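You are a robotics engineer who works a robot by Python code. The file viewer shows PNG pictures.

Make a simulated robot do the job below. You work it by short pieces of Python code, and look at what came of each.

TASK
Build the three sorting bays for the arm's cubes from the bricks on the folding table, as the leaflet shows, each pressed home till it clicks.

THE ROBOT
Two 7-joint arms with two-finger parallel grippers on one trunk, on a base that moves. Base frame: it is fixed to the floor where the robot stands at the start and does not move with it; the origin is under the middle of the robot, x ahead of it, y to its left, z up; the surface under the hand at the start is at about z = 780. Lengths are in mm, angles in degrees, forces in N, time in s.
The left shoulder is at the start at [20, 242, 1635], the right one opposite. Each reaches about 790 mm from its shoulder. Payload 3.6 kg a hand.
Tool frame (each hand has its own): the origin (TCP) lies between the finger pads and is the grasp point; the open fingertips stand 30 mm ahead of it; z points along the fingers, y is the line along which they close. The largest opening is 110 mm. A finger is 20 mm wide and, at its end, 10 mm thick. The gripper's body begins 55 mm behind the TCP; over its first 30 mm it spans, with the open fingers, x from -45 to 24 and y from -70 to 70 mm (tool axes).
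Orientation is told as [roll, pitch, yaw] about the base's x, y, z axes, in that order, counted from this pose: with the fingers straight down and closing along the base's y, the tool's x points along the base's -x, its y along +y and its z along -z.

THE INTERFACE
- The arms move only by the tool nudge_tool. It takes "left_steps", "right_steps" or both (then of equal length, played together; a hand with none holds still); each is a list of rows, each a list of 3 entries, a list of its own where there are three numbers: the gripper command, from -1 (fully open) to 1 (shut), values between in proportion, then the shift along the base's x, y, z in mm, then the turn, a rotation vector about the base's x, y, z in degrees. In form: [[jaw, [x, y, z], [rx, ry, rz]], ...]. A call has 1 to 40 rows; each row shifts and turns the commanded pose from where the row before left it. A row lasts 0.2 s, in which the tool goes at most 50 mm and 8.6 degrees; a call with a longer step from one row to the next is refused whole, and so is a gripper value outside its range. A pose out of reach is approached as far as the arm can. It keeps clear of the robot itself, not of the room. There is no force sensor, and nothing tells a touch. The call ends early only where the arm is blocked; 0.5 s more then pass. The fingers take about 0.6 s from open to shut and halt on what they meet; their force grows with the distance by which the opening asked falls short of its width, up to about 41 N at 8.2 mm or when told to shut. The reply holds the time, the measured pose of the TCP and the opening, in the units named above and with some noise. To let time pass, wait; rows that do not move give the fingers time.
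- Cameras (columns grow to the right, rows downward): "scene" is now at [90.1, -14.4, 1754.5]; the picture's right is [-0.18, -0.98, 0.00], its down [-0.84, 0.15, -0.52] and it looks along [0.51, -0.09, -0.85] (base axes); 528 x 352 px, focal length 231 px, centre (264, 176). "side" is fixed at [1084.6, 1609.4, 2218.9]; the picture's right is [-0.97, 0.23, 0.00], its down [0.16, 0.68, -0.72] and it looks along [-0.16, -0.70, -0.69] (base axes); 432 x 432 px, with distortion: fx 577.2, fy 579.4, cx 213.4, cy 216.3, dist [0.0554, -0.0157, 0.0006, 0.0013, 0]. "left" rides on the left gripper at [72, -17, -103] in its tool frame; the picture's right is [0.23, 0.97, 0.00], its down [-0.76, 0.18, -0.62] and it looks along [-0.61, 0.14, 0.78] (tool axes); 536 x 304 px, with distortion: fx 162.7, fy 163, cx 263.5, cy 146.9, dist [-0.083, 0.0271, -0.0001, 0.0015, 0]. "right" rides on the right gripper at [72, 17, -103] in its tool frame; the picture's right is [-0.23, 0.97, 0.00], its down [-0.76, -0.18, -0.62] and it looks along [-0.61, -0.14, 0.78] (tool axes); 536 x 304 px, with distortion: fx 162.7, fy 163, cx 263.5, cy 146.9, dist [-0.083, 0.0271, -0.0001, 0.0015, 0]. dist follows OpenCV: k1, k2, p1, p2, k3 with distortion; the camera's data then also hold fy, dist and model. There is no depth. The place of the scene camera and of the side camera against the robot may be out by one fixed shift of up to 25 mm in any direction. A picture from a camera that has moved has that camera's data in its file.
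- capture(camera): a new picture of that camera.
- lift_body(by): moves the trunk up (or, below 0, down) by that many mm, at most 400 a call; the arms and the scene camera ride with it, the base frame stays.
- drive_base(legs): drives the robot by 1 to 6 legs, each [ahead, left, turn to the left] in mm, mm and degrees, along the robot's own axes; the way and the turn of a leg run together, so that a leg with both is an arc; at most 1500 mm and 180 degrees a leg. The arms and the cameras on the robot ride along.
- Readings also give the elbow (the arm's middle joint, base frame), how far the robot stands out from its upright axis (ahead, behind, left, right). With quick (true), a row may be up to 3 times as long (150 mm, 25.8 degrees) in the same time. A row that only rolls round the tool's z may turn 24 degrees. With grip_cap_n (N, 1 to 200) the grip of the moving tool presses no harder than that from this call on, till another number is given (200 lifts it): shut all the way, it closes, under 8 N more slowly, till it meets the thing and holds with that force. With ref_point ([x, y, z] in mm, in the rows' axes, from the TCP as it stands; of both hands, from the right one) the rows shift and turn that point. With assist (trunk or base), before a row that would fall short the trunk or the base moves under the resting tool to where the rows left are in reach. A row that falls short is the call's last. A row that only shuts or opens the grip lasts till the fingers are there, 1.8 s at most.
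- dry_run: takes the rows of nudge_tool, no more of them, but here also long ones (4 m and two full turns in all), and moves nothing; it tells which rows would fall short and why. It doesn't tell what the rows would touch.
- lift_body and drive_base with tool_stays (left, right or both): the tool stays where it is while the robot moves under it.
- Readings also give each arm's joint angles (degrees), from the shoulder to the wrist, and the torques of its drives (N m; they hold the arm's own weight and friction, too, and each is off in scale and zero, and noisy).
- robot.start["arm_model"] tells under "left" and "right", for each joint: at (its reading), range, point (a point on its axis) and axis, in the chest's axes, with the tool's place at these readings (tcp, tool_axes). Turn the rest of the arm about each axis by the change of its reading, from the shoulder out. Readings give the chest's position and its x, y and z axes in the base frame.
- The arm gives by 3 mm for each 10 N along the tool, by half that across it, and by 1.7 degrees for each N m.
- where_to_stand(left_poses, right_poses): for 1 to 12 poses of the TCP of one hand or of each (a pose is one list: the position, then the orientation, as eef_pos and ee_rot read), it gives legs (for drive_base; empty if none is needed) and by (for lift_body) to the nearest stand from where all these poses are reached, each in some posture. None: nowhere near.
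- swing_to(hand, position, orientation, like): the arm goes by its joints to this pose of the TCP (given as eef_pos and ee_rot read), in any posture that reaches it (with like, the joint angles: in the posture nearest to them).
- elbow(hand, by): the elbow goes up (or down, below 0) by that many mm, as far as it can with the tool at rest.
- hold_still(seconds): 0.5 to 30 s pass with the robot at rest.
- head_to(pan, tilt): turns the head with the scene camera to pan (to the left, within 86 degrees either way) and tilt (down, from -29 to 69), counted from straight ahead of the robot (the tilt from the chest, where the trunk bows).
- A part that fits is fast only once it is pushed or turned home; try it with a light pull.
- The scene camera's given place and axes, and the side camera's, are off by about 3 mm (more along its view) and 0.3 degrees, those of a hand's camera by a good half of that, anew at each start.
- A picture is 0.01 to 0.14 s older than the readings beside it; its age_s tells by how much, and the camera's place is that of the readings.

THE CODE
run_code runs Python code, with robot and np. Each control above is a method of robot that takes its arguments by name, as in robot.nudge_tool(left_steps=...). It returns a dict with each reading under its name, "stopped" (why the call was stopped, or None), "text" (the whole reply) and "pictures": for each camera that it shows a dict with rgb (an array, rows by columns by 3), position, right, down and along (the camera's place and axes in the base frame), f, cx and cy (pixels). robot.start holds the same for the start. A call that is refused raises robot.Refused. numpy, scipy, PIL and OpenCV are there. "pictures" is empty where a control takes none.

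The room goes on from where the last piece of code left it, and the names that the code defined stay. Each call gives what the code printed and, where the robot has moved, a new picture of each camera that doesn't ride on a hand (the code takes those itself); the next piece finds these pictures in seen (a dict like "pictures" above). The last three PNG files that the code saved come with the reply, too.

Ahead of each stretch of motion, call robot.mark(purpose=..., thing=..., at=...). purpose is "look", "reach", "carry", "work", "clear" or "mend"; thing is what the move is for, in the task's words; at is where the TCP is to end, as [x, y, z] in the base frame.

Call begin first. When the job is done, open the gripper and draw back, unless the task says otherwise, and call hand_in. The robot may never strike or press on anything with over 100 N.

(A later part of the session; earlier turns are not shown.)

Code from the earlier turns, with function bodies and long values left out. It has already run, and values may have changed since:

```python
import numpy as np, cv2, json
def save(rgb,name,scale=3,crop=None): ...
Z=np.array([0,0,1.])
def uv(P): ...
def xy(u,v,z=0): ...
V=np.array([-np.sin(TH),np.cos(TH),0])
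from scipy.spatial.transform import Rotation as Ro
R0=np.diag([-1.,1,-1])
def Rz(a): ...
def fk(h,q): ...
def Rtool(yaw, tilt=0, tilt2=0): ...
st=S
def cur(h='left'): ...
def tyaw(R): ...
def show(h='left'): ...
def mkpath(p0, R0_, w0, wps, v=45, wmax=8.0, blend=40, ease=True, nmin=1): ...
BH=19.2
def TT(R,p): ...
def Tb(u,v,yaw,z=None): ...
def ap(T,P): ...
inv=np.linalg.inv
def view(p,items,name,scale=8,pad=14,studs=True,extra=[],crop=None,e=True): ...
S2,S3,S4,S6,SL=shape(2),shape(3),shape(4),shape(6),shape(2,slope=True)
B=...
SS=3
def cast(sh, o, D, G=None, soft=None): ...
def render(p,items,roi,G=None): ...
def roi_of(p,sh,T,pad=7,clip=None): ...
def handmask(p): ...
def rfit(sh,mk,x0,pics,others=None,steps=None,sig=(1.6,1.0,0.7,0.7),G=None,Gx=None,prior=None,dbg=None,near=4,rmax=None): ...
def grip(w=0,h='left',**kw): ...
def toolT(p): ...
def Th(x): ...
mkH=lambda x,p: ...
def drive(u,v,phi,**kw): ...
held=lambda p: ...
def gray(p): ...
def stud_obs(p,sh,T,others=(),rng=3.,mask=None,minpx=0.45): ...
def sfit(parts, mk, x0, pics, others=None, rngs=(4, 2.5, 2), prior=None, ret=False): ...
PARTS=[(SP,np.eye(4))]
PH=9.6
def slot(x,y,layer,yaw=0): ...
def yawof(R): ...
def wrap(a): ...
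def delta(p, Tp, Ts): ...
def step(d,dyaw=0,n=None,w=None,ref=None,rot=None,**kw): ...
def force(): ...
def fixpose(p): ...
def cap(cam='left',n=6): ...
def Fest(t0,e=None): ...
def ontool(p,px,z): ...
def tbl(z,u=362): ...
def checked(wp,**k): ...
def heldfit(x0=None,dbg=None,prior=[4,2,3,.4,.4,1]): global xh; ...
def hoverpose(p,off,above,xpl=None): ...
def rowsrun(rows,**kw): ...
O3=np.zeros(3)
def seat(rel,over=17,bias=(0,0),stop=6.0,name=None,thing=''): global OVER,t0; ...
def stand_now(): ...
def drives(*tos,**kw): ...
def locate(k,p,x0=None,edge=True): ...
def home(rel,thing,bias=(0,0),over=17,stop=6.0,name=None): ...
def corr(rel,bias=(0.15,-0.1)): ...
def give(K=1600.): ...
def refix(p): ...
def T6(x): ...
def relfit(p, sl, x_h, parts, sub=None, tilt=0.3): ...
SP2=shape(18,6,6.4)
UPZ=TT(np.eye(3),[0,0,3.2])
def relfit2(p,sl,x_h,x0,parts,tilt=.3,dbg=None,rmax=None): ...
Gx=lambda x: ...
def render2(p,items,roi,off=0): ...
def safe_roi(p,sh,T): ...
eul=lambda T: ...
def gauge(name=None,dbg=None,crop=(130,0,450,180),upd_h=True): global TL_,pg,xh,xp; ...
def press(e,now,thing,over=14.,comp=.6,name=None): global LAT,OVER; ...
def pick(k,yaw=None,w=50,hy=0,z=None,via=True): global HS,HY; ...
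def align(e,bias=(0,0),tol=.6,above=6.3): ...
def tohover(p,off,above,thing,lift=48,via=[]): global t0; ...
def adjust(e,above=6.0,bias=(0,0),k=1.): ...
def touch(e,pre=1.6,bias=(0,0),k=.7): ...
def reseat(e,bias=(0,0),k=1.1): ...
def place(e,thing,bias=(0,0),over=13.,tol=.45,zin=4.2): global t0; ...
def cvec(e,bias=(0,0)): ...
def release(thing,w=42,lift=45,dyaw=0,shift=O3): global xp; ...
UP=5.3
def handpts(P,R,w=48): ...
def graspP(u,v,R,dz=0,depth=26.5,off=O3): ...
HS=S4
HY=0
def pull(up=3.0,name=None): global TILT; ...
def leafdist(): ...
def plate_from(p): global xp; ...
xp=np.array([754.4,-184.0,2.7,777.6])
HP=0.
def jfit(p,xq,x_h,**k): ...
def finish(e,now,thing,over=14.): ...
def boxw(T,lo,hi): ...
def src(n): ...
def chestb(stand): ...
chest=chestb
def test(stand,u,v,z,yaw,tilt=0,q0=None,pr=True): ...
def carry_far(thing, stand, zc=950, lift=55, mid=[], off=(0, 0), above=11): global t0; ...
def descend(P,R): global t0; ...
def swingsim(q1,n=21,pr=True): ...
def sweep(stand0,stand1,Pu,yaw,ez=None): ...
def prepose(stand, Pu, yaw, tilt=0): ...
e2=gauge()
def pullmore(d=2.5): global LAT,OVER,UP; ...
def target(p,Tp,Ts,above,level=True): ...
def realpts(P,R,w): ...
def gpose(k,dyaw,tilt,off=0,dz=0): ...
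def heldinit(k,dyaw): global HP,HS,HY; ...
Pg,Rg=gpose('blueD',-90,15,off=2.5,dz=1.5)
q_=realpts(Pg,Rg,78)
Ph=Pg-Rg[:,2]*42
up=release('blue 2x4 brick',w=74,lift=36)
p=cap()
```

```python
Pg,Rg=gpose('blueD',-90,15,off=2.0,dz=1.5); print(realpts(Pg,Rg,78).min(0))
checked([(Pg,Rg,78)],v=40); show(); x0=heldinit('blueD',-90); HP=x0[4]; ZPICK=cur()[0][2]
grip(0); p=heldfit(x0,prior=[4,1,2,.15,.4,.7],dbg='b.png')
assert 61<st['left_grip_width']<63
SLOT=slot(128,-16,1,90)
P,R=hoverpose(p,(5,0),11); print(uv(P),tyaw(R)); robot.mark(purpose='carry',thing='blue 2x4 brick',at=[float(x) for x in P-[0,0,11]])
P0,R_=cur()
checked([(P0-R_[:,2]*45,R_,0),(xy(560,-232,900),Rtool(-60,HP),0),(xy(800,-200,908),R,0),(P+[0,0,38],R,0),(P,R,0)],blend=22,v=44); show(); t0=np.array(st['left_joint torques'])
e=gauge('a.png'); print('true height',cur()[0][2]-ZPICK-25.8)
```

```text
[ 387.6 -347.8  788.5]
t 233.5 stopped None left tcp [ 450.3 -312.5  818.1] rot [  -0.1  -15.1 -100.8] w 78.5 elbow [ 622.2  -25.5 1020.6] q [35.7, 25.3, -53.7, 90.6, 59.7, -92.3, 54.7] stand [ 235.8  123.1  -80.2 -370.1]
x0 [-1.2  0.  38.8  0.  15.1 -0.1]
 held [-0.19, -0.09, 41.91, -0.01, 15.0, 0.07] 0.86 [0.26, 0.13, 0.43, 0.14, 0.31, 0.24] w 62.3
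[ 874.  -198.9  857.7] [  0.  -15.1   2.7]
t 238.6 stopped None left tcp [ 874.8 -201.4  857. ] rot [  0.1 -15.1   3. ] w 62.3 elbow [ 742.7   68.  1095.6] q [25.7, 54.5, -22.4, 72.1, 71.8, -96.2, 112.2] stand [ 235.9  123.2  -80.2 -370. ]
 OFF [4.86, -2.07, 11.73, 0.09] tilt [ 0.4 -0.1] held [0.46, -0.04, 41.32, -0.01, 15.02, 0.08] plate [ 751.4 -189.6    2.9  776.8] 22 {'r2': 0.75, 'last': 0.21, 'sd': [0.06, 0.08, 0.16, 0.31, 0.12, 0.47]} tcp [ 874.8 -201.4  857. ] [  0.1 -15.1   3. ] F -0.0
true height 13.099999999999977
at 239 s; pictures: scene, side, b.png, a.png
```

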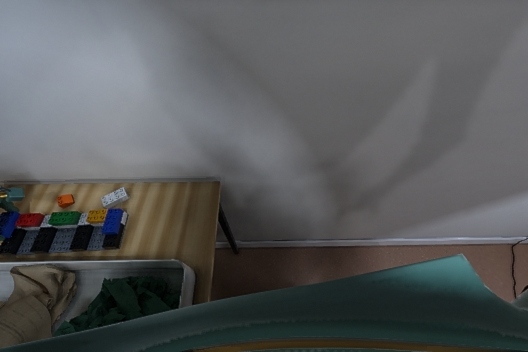

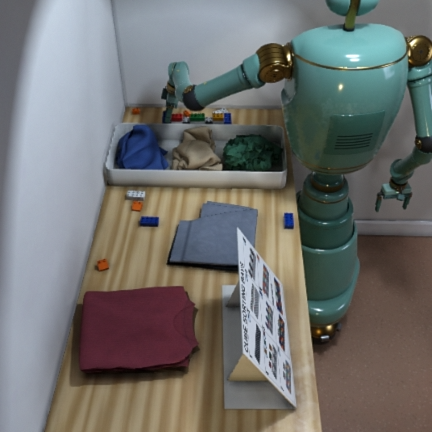

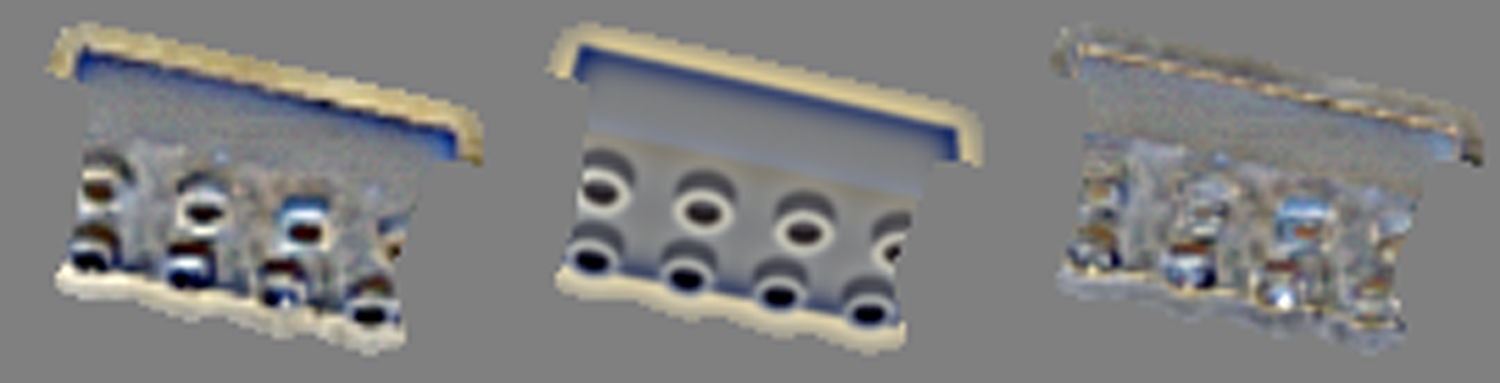

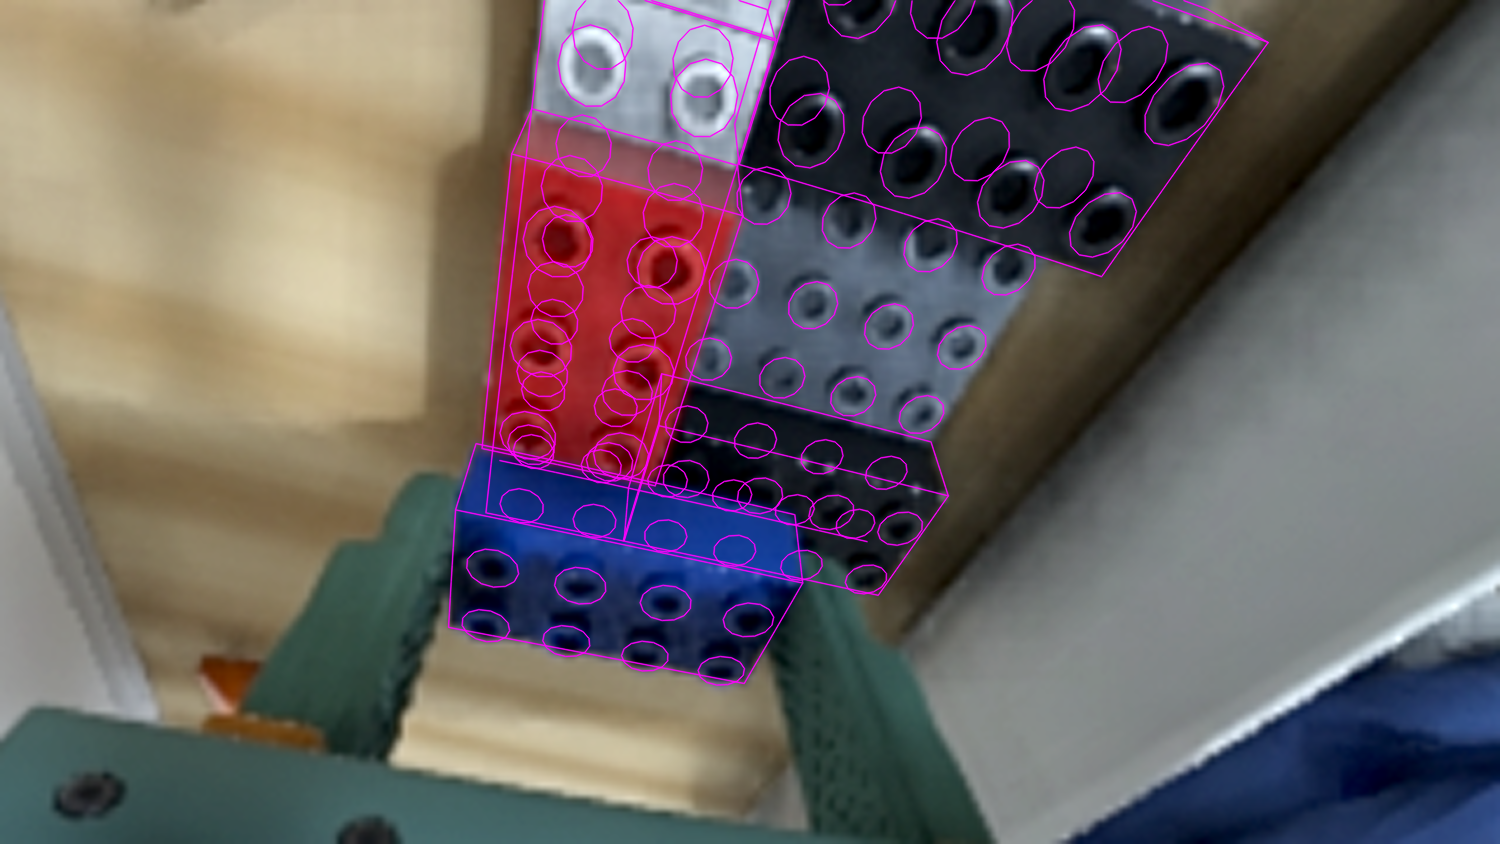

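```python
adjust(e,above=6.6,bias=(0.3,0)); e=gauge('a.png',crop=(190,40,400,180)); e=gauge(); print('true height',cur()[0][2]-ZPICK-25.8)
```

```text
OFF [0.23, -0.26, 7.53, -0.03] tilt [ 0.4 -0.1] held [0.64, -0.06, 41.05, -0.0, 15.03, 0.12] plate [ 750.2 -189.4    2.8  777.6] 22 {'r2': 0.75, 'last': 0.05, 'sd': [0.06, 0.08, 0.16, 0.3, 0.12, 0.47]} tcp [ 869.  -199.6  853.6] [  0.1 -15.1   2.9] F 0.3
 OFF [0.22, -0.26, 7.53, -0.09] tilt [ 0.4 -0.1] held [0.66, -0.06, 41.04, 0.01, 15.03, 0.19] plate [ 750.2 -189.4    2.8  777.6] 22 {'r2': 0.75, 'last': 0.05, 'sd': [0.06, 0.08, 0.15, 0.29, 0.12, 0.46]} tcp [ 869.  -199.6  853.6] [  0.1 -15.1   2.9] F 0.3
true height 9.7
at 240 s; pictures: scene, side, a.png
```

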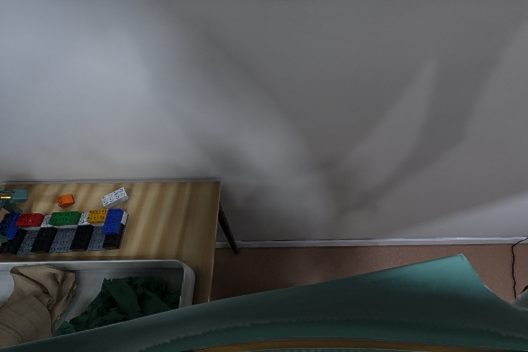

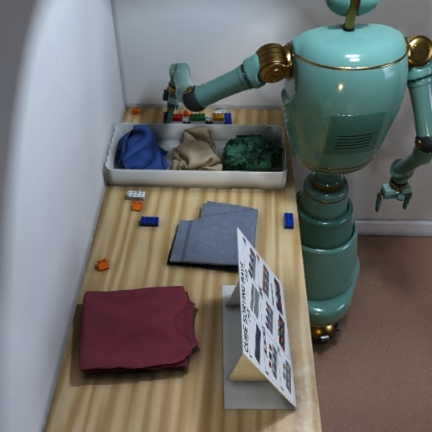

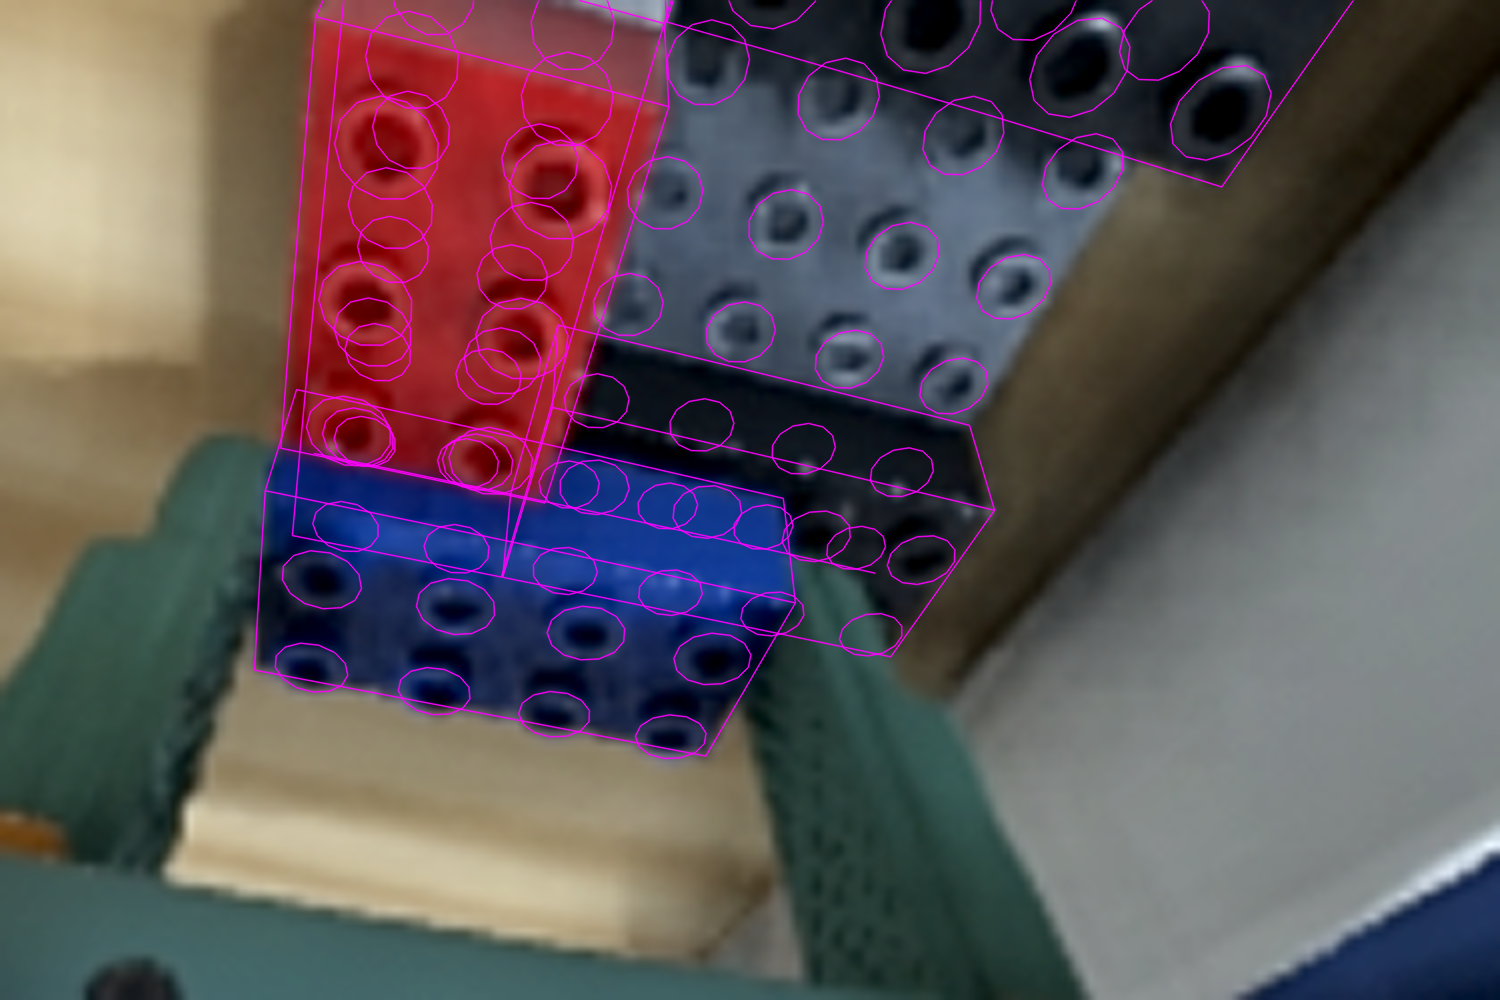

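```python
ok,e=place(e,'blue 2x4 brick',bias=(0.25,0),over=12)
```

```text
OFF [0.3, -0.09, 3.06, -0.02] tilt [ 0.3 -0. ] held [0.69, -0.05, 40.94, -0.0, 15.06, 0.15] plate [ 750.  -190.4    2.8  777.1] 21 {'r2': 0.76, 'last': 0.06, 'sd': [0.05, 0.07, 0.15, 0.3, 0.12, 0.46]} tcp [ 868.9 -200.6  848.3] [  0.1 -15.1   2.9] F 0.5
 OFF [0.21, -0.14, 1.09, -0.02] tilt [-0.7 -0.8] held [0.78, -0.08, 40.85, 0.0, 15.09, 0.11] plate [ 751.9 -189.4    2.7  777.3] 21 {'r2': 0.76, 'last': 0.07, 'sd': [0.05, 0.07, 0.14, 0.26, 0.12, 0.4]} tcp [ 870.4 -199.1  846.4] [ -1.  -15.8   3.1] F 28.8
 fell 1.9 over 13.1
 OFF [0.09, -0.11, 1.05, -0.08] tilt [-0.2  0.4] held [0.87, -0.12, 40.73, 0.0, 15.1, 0.12] plate [ 750.3 -188.6    2.3  780.1] 21 {'r2': 0.76, 'last': 0.05, 'sd': [0.05, 0.07, 0.14, 0.32, 0.13, 0.48]} tcp [ 869.1 -199.7  849.2] [ -0.2 -15.    2.4] F -2.8
 rose 2.8
HOLDS
at 242 s; pictures: scene, side, a.png
```

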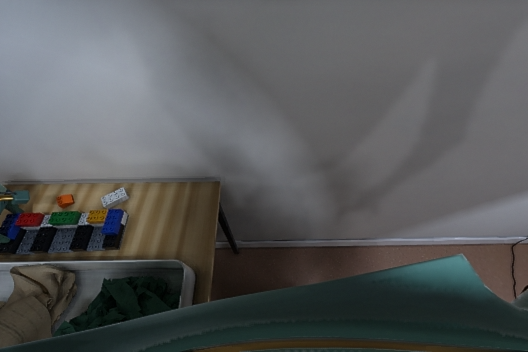

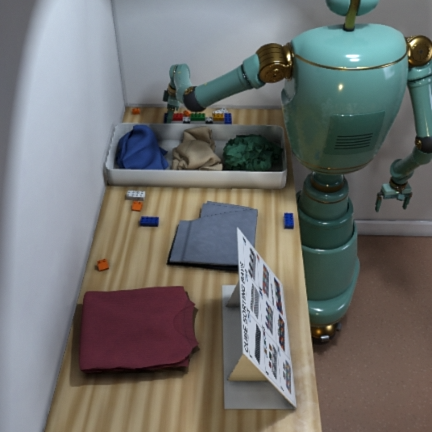

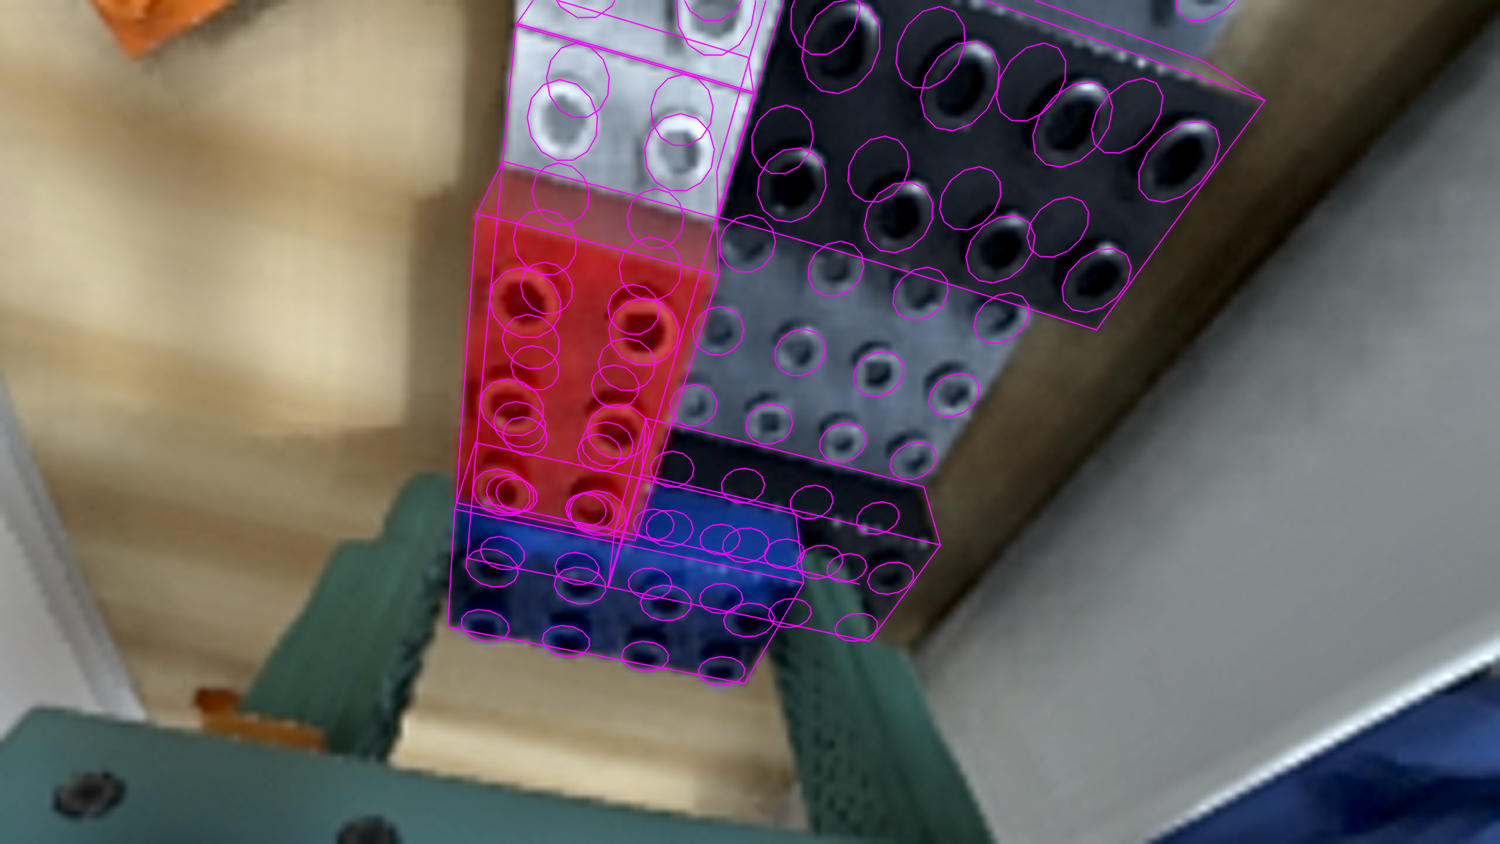

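```python
def give6(K=1600.,n=4):
    q=np.array(st['left_joint angles']); p_,R_,pts,axs=fk('left',q); A=np.array(st['chest axes'])
    J=(np.cross(axs,p_-pts)/1000)[:n]@A; Jw=axs[:n]@A; dq=J@Z/K
    return J.T@dq*1000,np.degrees(Jw.T@dq)
for n in(4,7):
    g1,g2=give6(n=n); print(n,uv(g1*29),uv(g2*29))
p=pg; view(p,[],'a.png',crop=(215,90,330,160),scale=13,extra=[np.array([cur()[0],cur()[0]])])
```

```text
4 [ 3.3 -2.9  5.8] [-0.6 -0.3  0.1]
7 [ 3.5 -2.8  5.8] [-0.6 -0.4  0.1]
at 242 s; pictures: a.png
```

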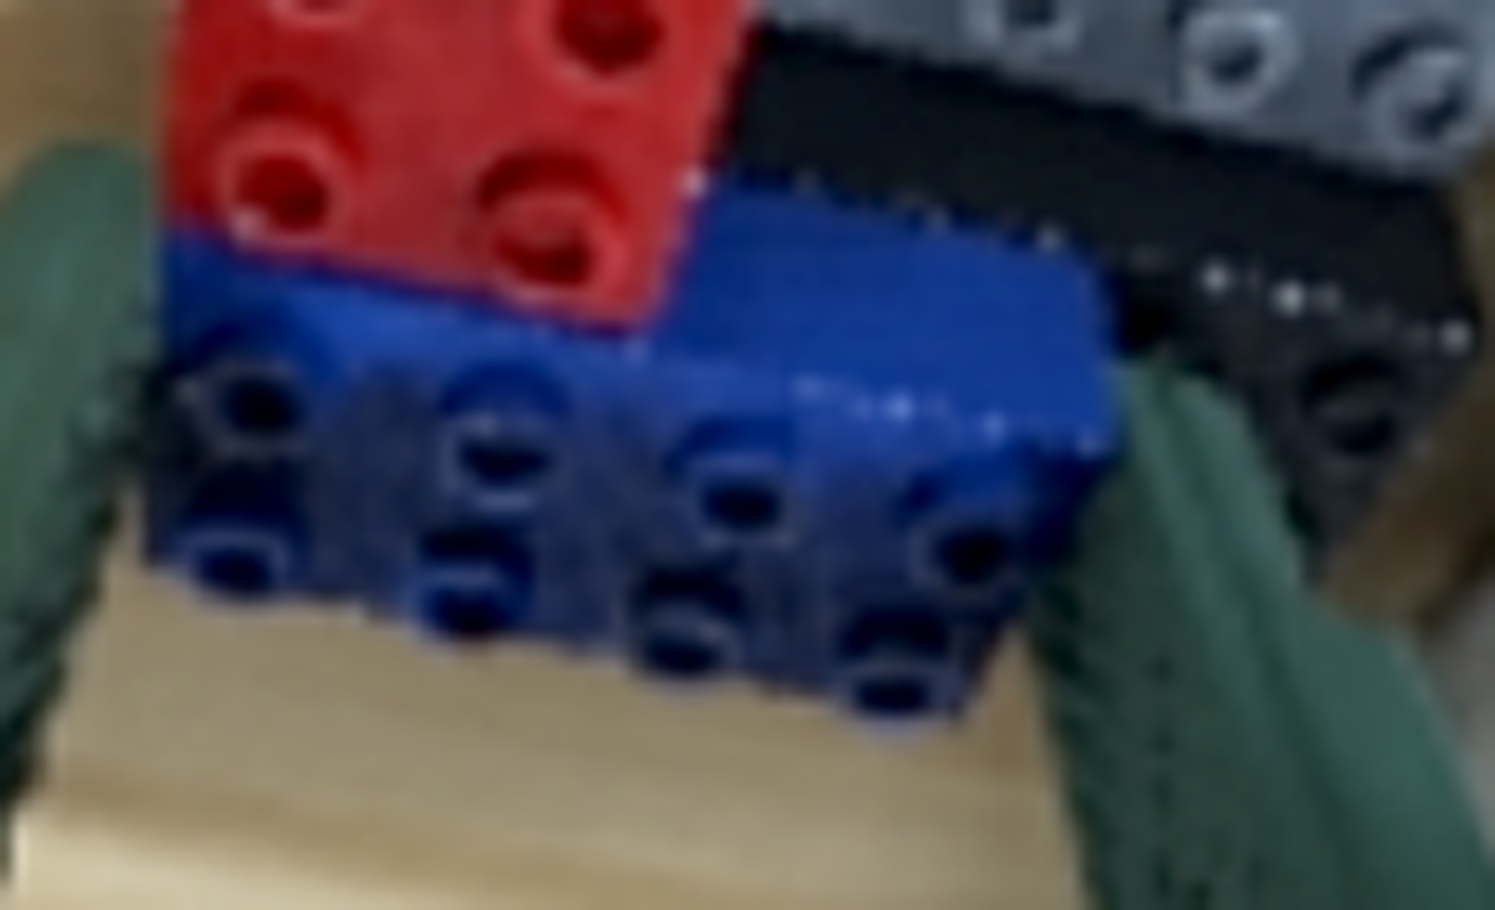

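```python
def press(e,now,thing,over=14.,comp=.6,name=None,rc=1.5):
    global OVER,LAT,ROT
    P=cur()[0]; robot.mark(purpose='work',thing=thing,at=[float(x) for x in P-[0,0,max(e[2],-now)]])
    tot=e[2]+over-now; g,gw=give6(); F=33*over/14; g=g*F; g[2]=0; LAT=-g*comp; ROT=-gw*F*rc; ROT[2]=0
    fs=(.2,.3,.3,.2); cs=np.clip((np.cumsum(fs)*tot-max(0,tot-over))/over,0,1); ds=np.diff(np.r_[0,cs])
    rowsrun([(0,LAT*d+[0,0,-tot*f],ROT*d) for f,d in zip(fs,ds)])
    r=gauge(name)
    if st['stopped']: OVER=0;LAT=O3;ROT=O3
    else: OVER=now+tot-(P[2]-cur()[0][2])
    print(' fell',round(P[2]-cur()[0][2],2),'over',round(OVER,1)); return r
def _pull0(up=3.0,name=None):
    global UP,xp,ROT
    z=cur()[0][2]; tot=OVER+up; x0=xp.copy()
    rowsrun([(0,-LAT*l+[0,0,tot*f],-ROT*l) for f,l in((.55,.65),(.33,.35),(.12,0))]); UP=cur()[0][2]-z; ROT=O3
    xp=x0+[0,0,0,UP]; r=gauge(name); print(' rose',round(UP,2)); return r
ROT=O3
xp[3]=777.3
r1=press(np.array([0,0,1.0+UP,0]),0,'blue 2x4 brick',over=17,name='a.png')
view(pg,[],'b.png',crop=(215,90,330,160),scale=13,extra=[np.array([cur()[0],cur()[0]])])
```

```text
OFF [0.15, -0.12, -0.23, 0.22] tilt [-0.  -0.2] held [0.85, -0.09, 40.71, 0.0, 15.07, 0.09] plate [ 750.2 -189.4    2.4  776.8] 21 {'r2': 0.76, 'last': 0.05, 'sd': [0.05, 0.07, 0.14, 0.27, 0.12, 0.41]} tcp [ 869.  -200.2  844.6] [ -0.3 -15.2   2.8] F 39.1
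 fell 4.6 over 16.2
at 243 s; pictures: scene, side, a.png, b.png
```

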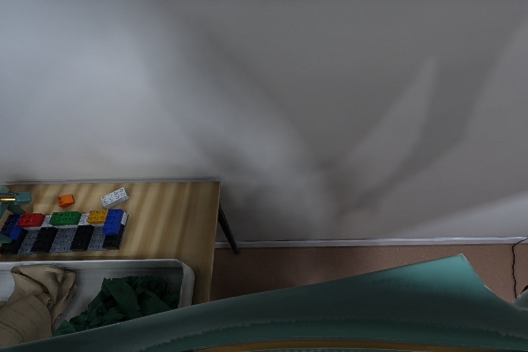

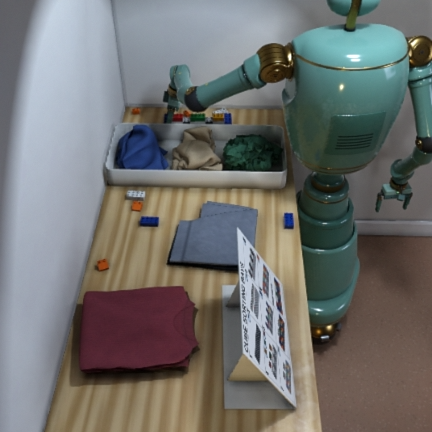

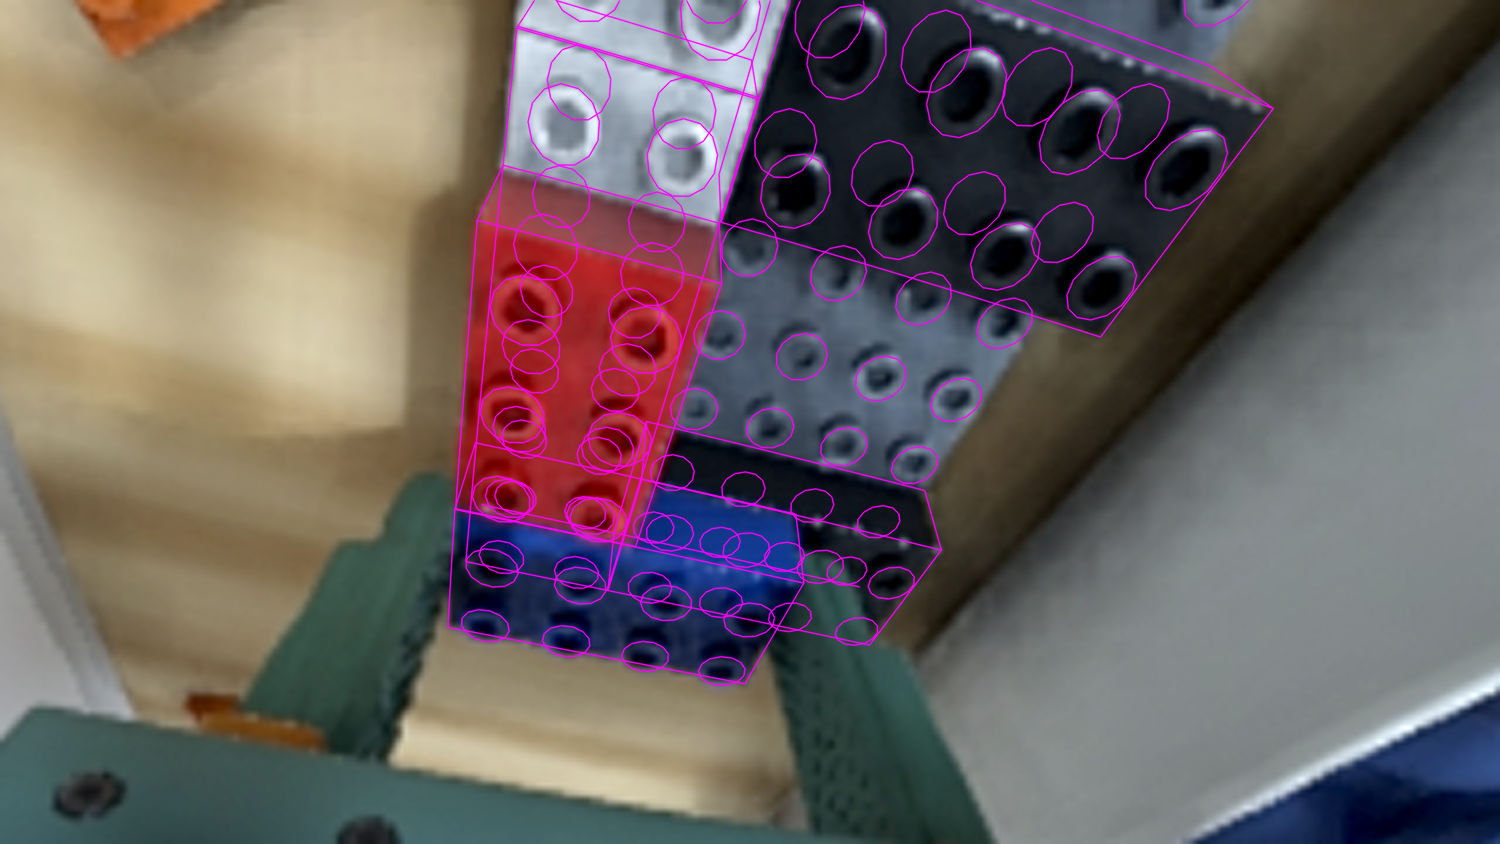

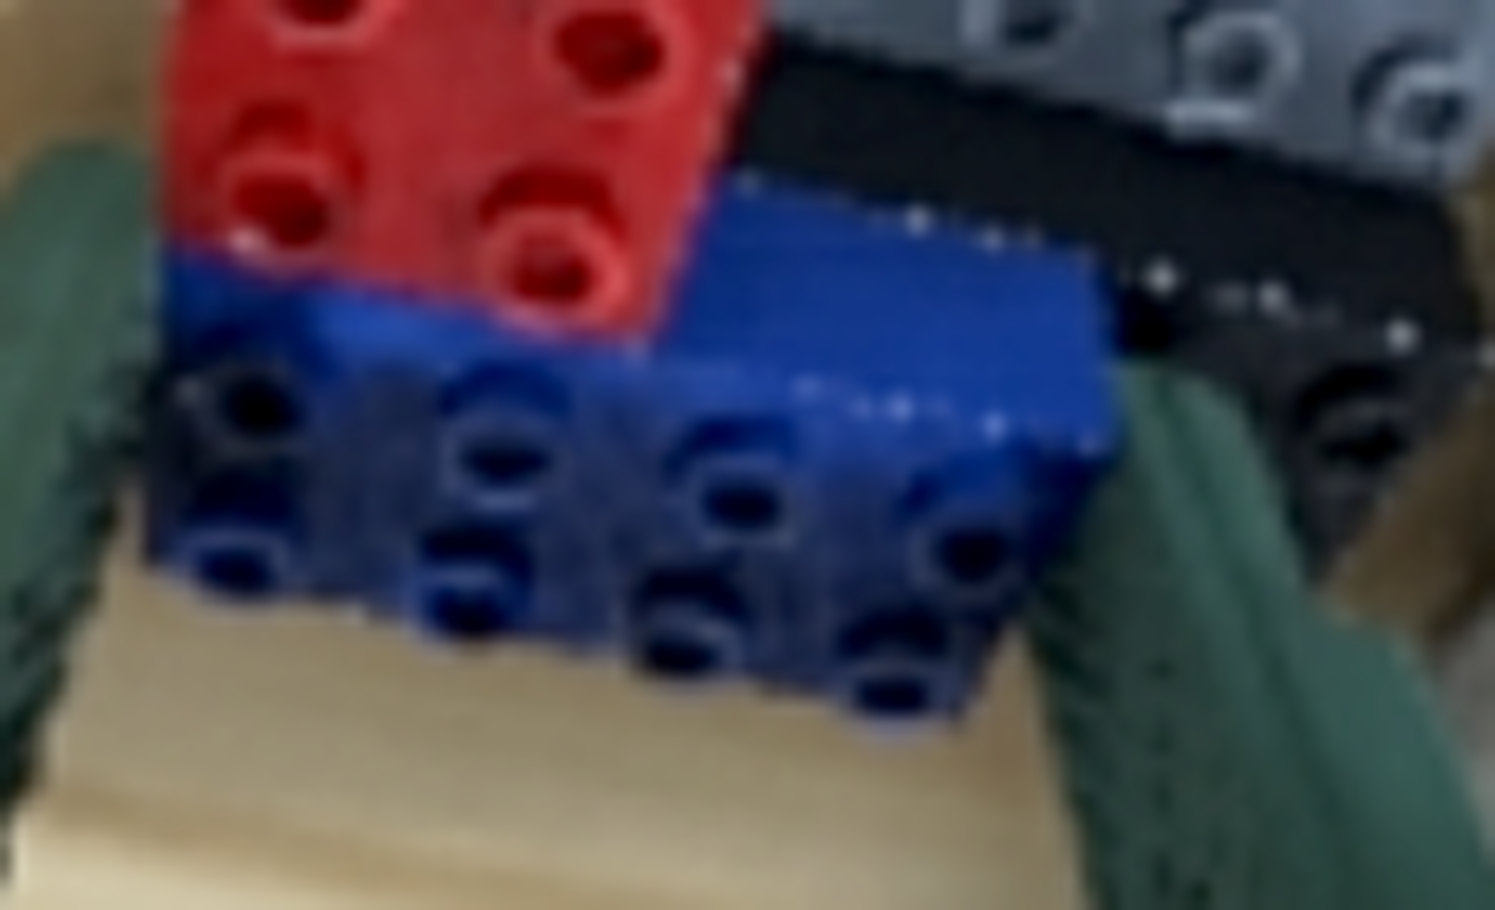

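```python
r2=pull(2.6,'a.png')
PICS=[]
def zfit(p,parts,xq,iters=4,roi=(60,0,500,175),minpix=150):
    parts=[(SP2,UPZ)]+list(parts[1:]); n=len(parts); Tp0=Tb(*xq)
    c=ap(inv(Tp0),cur()[0] if 'Ttool' not in p else p['Ttool'][:3,3]); piv=TT(np.eye(3),[np.clip(c[0],-130,130),0,25])
    mkA=lambda a:Tp0@piv@T6(a)@inv(piv); a=np.zeros(6); dz=np.zeros(n)
    rois=[safe_roi(p,s,Tp0@T) for s,T in parts]
    rA=lambda a,dz:render2(p,[(s,mkA(a)@TT(np.eye(3),[0,0,d])@T,r) for (s,T),r,d in zip(parts,rois,dz)],roi,1)[0]
    x0,y0,x1,y1=roi; hh,ww=y1-y0,x1-x0; hm=handmask(p)[y0:y1,x0:x1]
    if 'heldT' in p:
        lh=render2(p,[(p['heldT'][0],p['heldT'][1],safe_roi(p,*p['heldT']))],roi,1)[0]>0
        hm=hm|(cv2.dilate(cv2.resize(lh.astype(np.float32),(ww,hh),interpolation=cv2.INTER_AREA),np.ones((5,5)))>0)
    down=lambda im:cv2.GaussianBlur(cv2.resize(im,(ww,hh),interpolation=cv2.INTER_AREA),(0,0),.6)
    obs=np.log(p['rgb'][y0:y1,x0:x1].astype(np.float32)+25); stA=np.array([.25,.25,.4,.3,.25,.2])
    for it in range(iters):
        lab=rA(a,dz); fg=cv2.resize((lab>0).astype(np.float32),(ww,hh),interpolation=cv2.INTER_AREA)>0
        valid=~hm&(cv2.dilate(fg.astype(np.uint8),cv2.getStructuringElement(cv2.MORPH_ELLIPSE,(7,7)))>0)
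        vf=valid.astype(np.float32); nb=cv2.GaussianBlur(vf,(0,0),2.5)+1e-6
        def hp(im):
            im=im.reshape(hh,ww,-1)
            return np.stack([(im[...,c]-cv2.GaussianBlur(im[...,c]*vf,(0,0),2.5)/nb)[valid] for c in range(im.shape[2])],1)
        Y=hp(obs); ids=[k for k in np.unique(lab) if k>0]
        Am=np.hstack([hp(down((lab==k).astype(np.float32))) for k in ids]); w=np.ones(len(Y)); reg=2e-2*np.eye(len(ids))
        for _ in range(3):
            Ni=inv((Am*w[:,None]).T@Am+reg); Cf=Ni@((Am*w[:,None]).T@Y); Rr=Y-Am@Cf; e=np.linalg.norm(Rr,axis=1); s_=np.median(e)*2.5+1e-4; w=1/(1+(e/s_)**2)
        lut=np.zeros((12*(n+2),3),np.float32); lut[ids]=Cf
        l0=lab[SS//2::SS,SS//2::SS]; vis=[i for i in range(1,n) if (((l0-1)//12==i+1)&valid).sum()>minpix] if it==0 else vis
        J=[]
        for j in list(range(6))+[6+i for i in vis]:
            d=np.zeros(6+n); d[j]=stA[j] if j<6 else .4
            dj=hp(down(lut[rA(a+d[:6],dz+d[6:])]-lut[rA(a-d[:6],dz-d[6:])]))/(2*d[j]); dj-=Am@(Ni@((Am*w[:,None]).T@dj)); J.append((dj*np.sqrt(w)[:,None]).ravel()/s_)
        J=np.array(J).T/3; r=(Rr*np.sqrt(w)[:,None]).ravel()/s_/3
        Pm=np.diag(1/np.r_[5,5,5,1,1,5,[1.5]*len(vis)]**2); Hs=J.T@J+Pm
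        dx=np.linalg.solve(Hs,J.T@r-Pm@np.r_[a,dz[vis]])*1.2; a=a+dx[:6]; dz[vis]+=dx[6:]
    sd=np.sqrt(np.diag(inv(Hs)))[6:]
    print('a',a.round(2),'last',np.abs(dx).max().round(2),' '.join('[%d,%d,L%d] %.2f±%.2f'%(parts[i][1][0,3],parts[i][1][1,3],round((parts[i][1][2,3]-PH)/BH),dz[i],s) for i,s in zip(vis,sd)))
    return dz
import time as _t
tt=_t.time(); _=zfit(pg,PARTS+[(HS,SLOT)],xp); print(_t.time()-tt)
```

```text
OFF [0.16, -0.06, -0.39, 0.25] tilt [0.1 0.1] held [0.82, -0.1, 40.77, 0.0, 15.07, 0.06] plate [ 751.6 -189.     2.4  778.7] 21 {'r2': 0.76, 'last': 0.03, 'sd': [0.05, 0.07, 0.14, 0.28, 0.12, 0.42]} tcp [ 870.3 -199.9  846.6] [ -0.1 -15.2   2.7] F -1.9
 rose 2.0
a [-0.1  0.  -0.6 -0.1 -0.4 -0.1] last 0.12 [0,-32,L0] 1.04±0.47 [96,-32,L0] 1.66±0.29 [128,16,L0] 0.66±0.25 [48,16,L0] 0.41±0.22 [88,-32,L1] 0.63±0.24 [128,-16,L1] 0.30±0.21
46.56303334236145
at 244 s; pictures: scene, side, a.png
```

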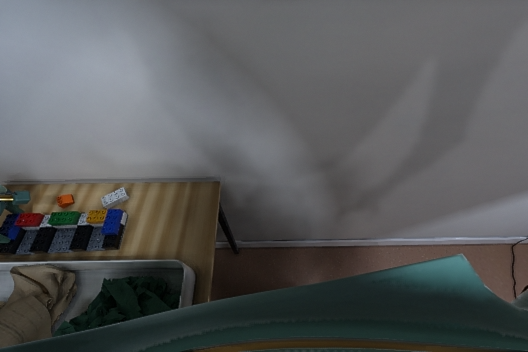

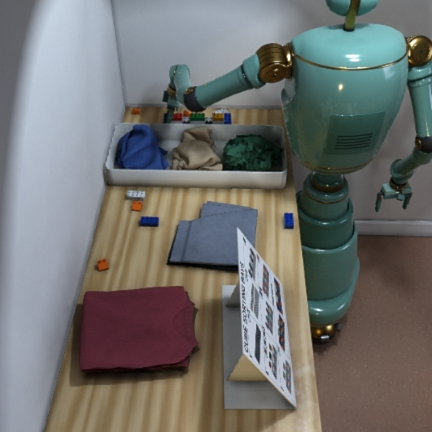

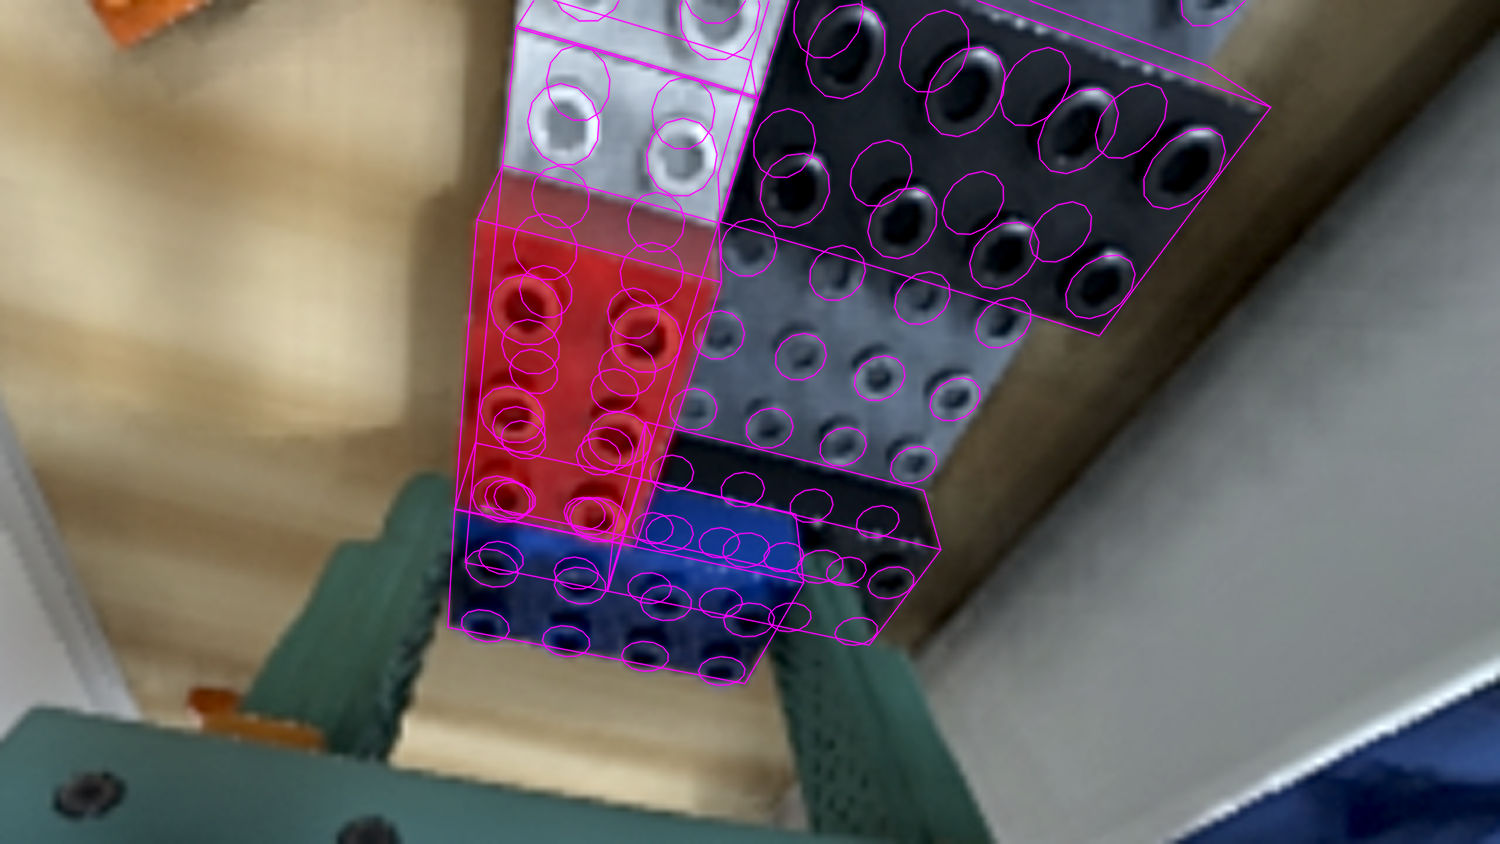

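```python
def simik(stand,q0,wps,Wj=np.ones(7),kn=0.,qn=None,sub=4,P0=None):
    c,Rc=chest(stand); q=np.radians(np.array(q0,float)); p_,R_,_,_=fk('left',np.degrees(q)); Ps=Rc@p_+c; Rs=Rc@R_
    path=mkpath(Ps,Rs,0,wps,v=45/sub,wmax=8/sub,blend=30,ease=False); out=[]
    for P_,Rr,_ in path:
        for it in range(2):
            p_,R_,pts,axs=fk('left',np.degrees(q)); J=np.vstack([np.cross(axs,p_-pts).T/1000,axs.T])
            er=np.r_[(Rc.T@(P_-c)-p_)/1000,Ro.from_matrix(Rc.T@Rr@R_.T).as_rotvec()]
            Wi=np.diag(1/Wj); Jp=Wi@J.T@inv(J@Wi@J.T+1e-6*np.eye(6)); dq=Jp@er
            if kn and it==0: dq+=(np.eye(7)-Jp@J)@(np.radians(qn)-q)*kn/sub
            q=q+dq
        out.append(np.r_[np.degrees(q),uv(Rc@fk('left',np.degrees(q))[2][3]+c)])
    return np.array(out)
cases=[((242.8,345,-79.8,-372),[-13.6,59.3,27.7,38.5,91.2,-84.7,0.7],[(xy(1017.4,343.4,874),Rtool(-43.7),0),(xy(950,270,950),Rtool(-35),0),(xy(755.6,-11.8,950.7),Rtool(3.7),0)],[-59.0,122.4,27.0,92.7,121.0,-58.4,120.9]),
((242,154,-80.3,-347),[24.7,34.5,-22.9,84.3,75.6,-112.2,135.2],[(xy(663,-223,884),Rtool(3),0),(xy(720,-130,950),Rtool(-10),0),(xy(950,150,963),Rtool(-43.7),0)],[-32.4,45.8,61.8,85.0,97.9,-124.9,36.7]),
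((240.5,141,-80,-370),[28.2,49.2,-26.8,80.9,86.3,-105.0,126.0],[(xy(752,-218,884),Rtool(3),0),(xy(700,-180,935),Rtool(0),0),(xy(612,-106,942),Rtool(-10),0)],[16.8,67.1,-30.8,131.1,98.7,-112.7,156.0]),
((235.8,123,-80.2,-370),[35.7,25.3,-53.7,90.6,59.7,-92.3,54.7],[(xy(452,-301,862),Rtool(-101,15),0),(xy(560,-232,900),Rtool(-60,15),0),(xy(800,-200,908),Rtool(3,15),0),(xy(875,-201,857),Rtool(3,15),0)],[25.7,54.5,-22.4,72.1,71.8,-96.2,112.2]),
((234,123.8,-80.2,-369.5),[35.5,27.6,-43.2,83.5,75.6,-110.7,64.7],[(xy(537,-293,868),Rtool(-85),0),(xy(570,-235,890),Rtool(-25),0),(xy(619,-208,893),Rtool(3),0),(xy(619,-208,857),Rtool(3),0)],[22.4,46.5,-33.0,104.2,85.2,-113.2,152.7])]
for s_,q0,w_,q1 in cases:
    print(simik(s_,q0,w_)[-1].round(0),q1)
```

```text
[ -59.  118.   32.   94.  118.  -63.  124.  781.  225. 1306.] [-59.0, 122.4, 27.0, 92.7, 121.0, -58.4, 120.9]
[ -33.   45.   63.   85.   98. -125.   37.  706.  301. 1118.] [-32.4, 45.8, 61.8, 85.0, 97.9, -124.9, 36.7]
[  15.   68.  -29.  132.   98. -112.  156.  775.  133. 1138.] [16.8, 67.1, -30.8, 131.1, 98.7, -112.7, 156.0]
[  25.   56.  -23.   74.   73.  -95.  113.  747.   69. 1098.] [25.7, 54.5, -22.4, 72.1, 71.8, -96.2, 112.2]
[  22.   48.  -32.  106.   85. -112.  153.  713.   66. 1057.] [22.4, 46.5, -33.0, 104.2, 85.2, -113.2, 152.7]
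at 244 s; pictures: none, as the robot has not moved
```

```python
s=stand_now(); q0=st['left_joint angles']
def rep(o): print('end',o[-1].round(0),'qmin',o[:,:7].min(0).round(0),'qmax',o[:,:7].max(0).round(0),'elb z',o[:,9].min().round(0),o[:,9].max().round(0))
for yw in(89,-91):
    out=[(xy(862,-200,885),Rtool(3,15),0),(xy(860,-120,948),Rtool(3+(yw-3)*.1,10),0),(xy(885,270,948),Rtool(3+(yw-3)*.85),0),(xy(890,392,862),Rtool(yw),0),(xy(890,392,819),Rtool(yw),0)]
    o=simik(s,q0,out); rep(o)
    back=[(xy(890,392,865),Rtool(yw),0),(xy(870,270,950),Rtool(3+(yw-3)*.85),0),(xy(805,-130,950),Rtool(3+(yw-3)*.1),0),(xy(800,-203,905),Rtool(3),0),(xy(800,-203,845),Rtool(3),0)]
    o2=simik(s,o[-1,:7],back); rep(o2)
```

```text
end [ -44.   28.   77.   56.   84.  -92.  109.  618.  332. 1088.] qmin [ -57.   25.  -22.   56.   72. -112.  109.] qmax [ 24.  83.  79. 109. 103. -90. 141.] elb z 1088.0 1216.0
end [  25.   58.  -27.   79.   89.  -95.  116.  749.   74. 1102.] qmin [ -58.   24.  -27.   59.   85. -114.  111.] qmax [ 25.  85.  79. 114. 106. -85. 144.] elb z 1091.0 1229.0
end [ -39.   27.   82.   56.   79.  -97.  -72.  617.  322. 1075.] qmin [ -52.   24.  -22.   56.   72. -118.  -72.] qmax [ 24.  82.  84. 109. 103. -86. 119.] elb z 1075.0 1213.0
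end [ -78.  121.   30.   79.  121.  -44.  103.  768.  -18. 1256.] qmin [ -78.   23.   20.   59.   80. -120.  -70.] qmax [-39. 121.  85. 114. 121. -44. 110.] elb z 1078.0 1293.0
at 244 s; pictures: none, as the robot has not moved
```

```python
yw=89
for f1,f2 in((0,.3),(0,.5),(0,.15)):
    out=[(xy(862,-200,885),Rtool(3,15),0),(xy(865,-120,944),Rtool(3+(yw-3)*f1,10),0),(xy(900,80,944),Rtool(3+(yw-3)*f1,3),0),(xy(895,265,944),Rtool(3+(yw-3)*f2),0),(xy(890,385,885),Rtool(yw-6),0),(xy(890,392,862),Rtool(yw),0),(xy(890,392,819),Rtool(yw),0)]
    o=simik(s,q0,out); rep(o)
    back=[(xy(890,392,865),Rtool(yw),0),(xy(890,255,948),Rtool(3+(yw-3)*f2),0),(xy(880,80,948),Rtool(3+(yw-3)*f1),0),(xy(815,-130,948),Rtool(3+(yw-3)*f1),0),(xy(800,-203,905),Rtool(3),0),(xy(800,-203,845),Rtool(3),0)]
    o2=simik(s,o[-1,:7],back); rep(o2)
```

```text
end [ -49.   29.   70.   56.   90.  -87.  109.  621.  342. 1105.] qmin [ -61.   27.  -22.   56.   72. -106.   89.] qmax [ 24.  86.  74. 103. 104. -82. 121.] elb z 1091.0 1236.0
end [ -79.  120.   33.   79.  120.  -46.  104.  770.  -14. 1252.] qmin [ -79.   27.   25.   59.   91. -107.   92.] qmax [-44. 120.  74. 106. 120. -46. 117.] elb z 1110.0 1286.0
end [ -51.   30.   67.   56.   93.  -84.  109.  624.  346. 1113.] qmin [ -65.   28.  -22.   56.   72. -102.   92.] qmax [ 24.  87.  72. 103. 105. -81. 121.] elb z 1091.0 1238.0
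end [ -81.  119.   36.   79.  118.  -47.  105.  772.   -9. 1248.] qmin [ -81.   28.   31.   59.   94. -103.   94.] qmax [-50. 119.  72. 106. 118. -47. 117.] elb z 1119.0 1279.0
end [ -51.   30.   67.   56.   93.  -84.  109.  624.  346. 1113.] qmin [ -63.   28.  -22.   56.   72. -103.   76.] qmax [ 24.  87.  73. 103. 104. -81. 121.] elb z 1091.0 1239.0
end [ -81.  118.   37.   79.  118.  -48.  106.  772.   -8. 1247.] qmin [ -81.   28.   33.   59.   94. -104.   79.] qmax [-52. 118.  73. 106. 118. -48. 117.] elb z 1118.0 1277.0
at 244 s; pictures: none, as the robot has not moved
```

```python
best=[]
for um in(800,850):
  for f1,f2,f3 in((.1,.5,.85),(.4,.9,1),(.6,1.2,1.1),(.3,1.2,1.3)):
    Y=lambda f:3+(yw-3)*f
    out=[(xy(862,-200,885),Rtool(3,15),0),(xy(um+10,-120,944),Rtool(Y(f1),10),0),(xy(um,80,944),Rtool(Y(f2),3),0),(xy(um+20,265,944),Rtool(Y(f3)),0),(xy(888,385,885),Rtool(yw),0),(xy(890,392,862),Rtool(yw),0),(xy(890,392,819),Rtool(yw),0)]
    o=simik(s,q0,out,sub=2)
    back=[(xy(890,392,865),Rtool(yw),0),(xy(um+20,255,948),Rtool(Y(f3)),0),(xy(um,80,948),Rtool(Y(f2)),0),(xy(800,-130,948),Rtool(Y(f1)),0),(xy(800,-203,905),Rtool(3),0),(xy(800,-203,845),Rtool(3),0)]
    o2=simik(s,o[-1,:7],back,sub=2); oo=np.vstack([o,o2]); print(um,f1,f2,f3,'q1min',oo[:,0].min().round(),'q2max',oo[:,1].max().round(),'q7max',oo[:,6].max().round(),'q6min',oo[:,5].min().round(),'elbz',oo[:,9].min().round(),oo[:,9].max().round(),o2[-1,:7].round())
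```

```text
800 0.1 0.5 0.85 q1min -408.0 q2max 89.0 q7max 180.0 q6min -339.0 elbz 1050.0 1401.0 [-327. -317.  165.  303. -706.  100. -500.]
800 0.4 0.9 1 q1min -77.0 q2max 133.0 q7max 170.0 q6min -108.0 elbz 1096.0 1418.0 [-77. 122.  28.  79. 123. -43. 102.]
800 0.6 1.2 1.1 q1min -77.0 q2max 135.0 q7max 191.0 q6min -111.0 elbz 1096.0 1419.0 [-77. 121.  29.  79. 122. -44. 103.]
800 0.3 1.2 1.3 q1min -77.0 q2max 135.0 q7max 186.0 q6min -106.0 elbz 1096.0 1419.0 [-77. 121.  30.  79. 122. -44. 103.]
850 0.1 0.5 0.85 q1min -54.0 q2max 91.0 q7max 146.0 q6min -120.0 elbz 1074.0 1254.0 [  20.   51.  -15.   79.   85. -103.  116.]
850 0.4 0.9 1 q1min -56.0 q2max 96.0 q7max 179.0 q6min -117.0 elbz 1079.0 1272.0 [  21.   52.  -17.   79.   86. -102.  116.]
850 0.6 1.2 1.1 q1min -19.0 q2max 144.0 q7max 193.0 q6min -110.0 elbz 1096.0 1317.0 [ 67.  69. -94.  79. 103. -67. 113.]
850 0.3 1.2 1.3 q1min -80.0 q2max 119.0 q7max 201.0 q6min -105.0 elbz 1096.0 1283.0 [-80. 119.  35.  79. 118. -47. 105.]
at 244 s; pictures: none, as the robot has not moved
```

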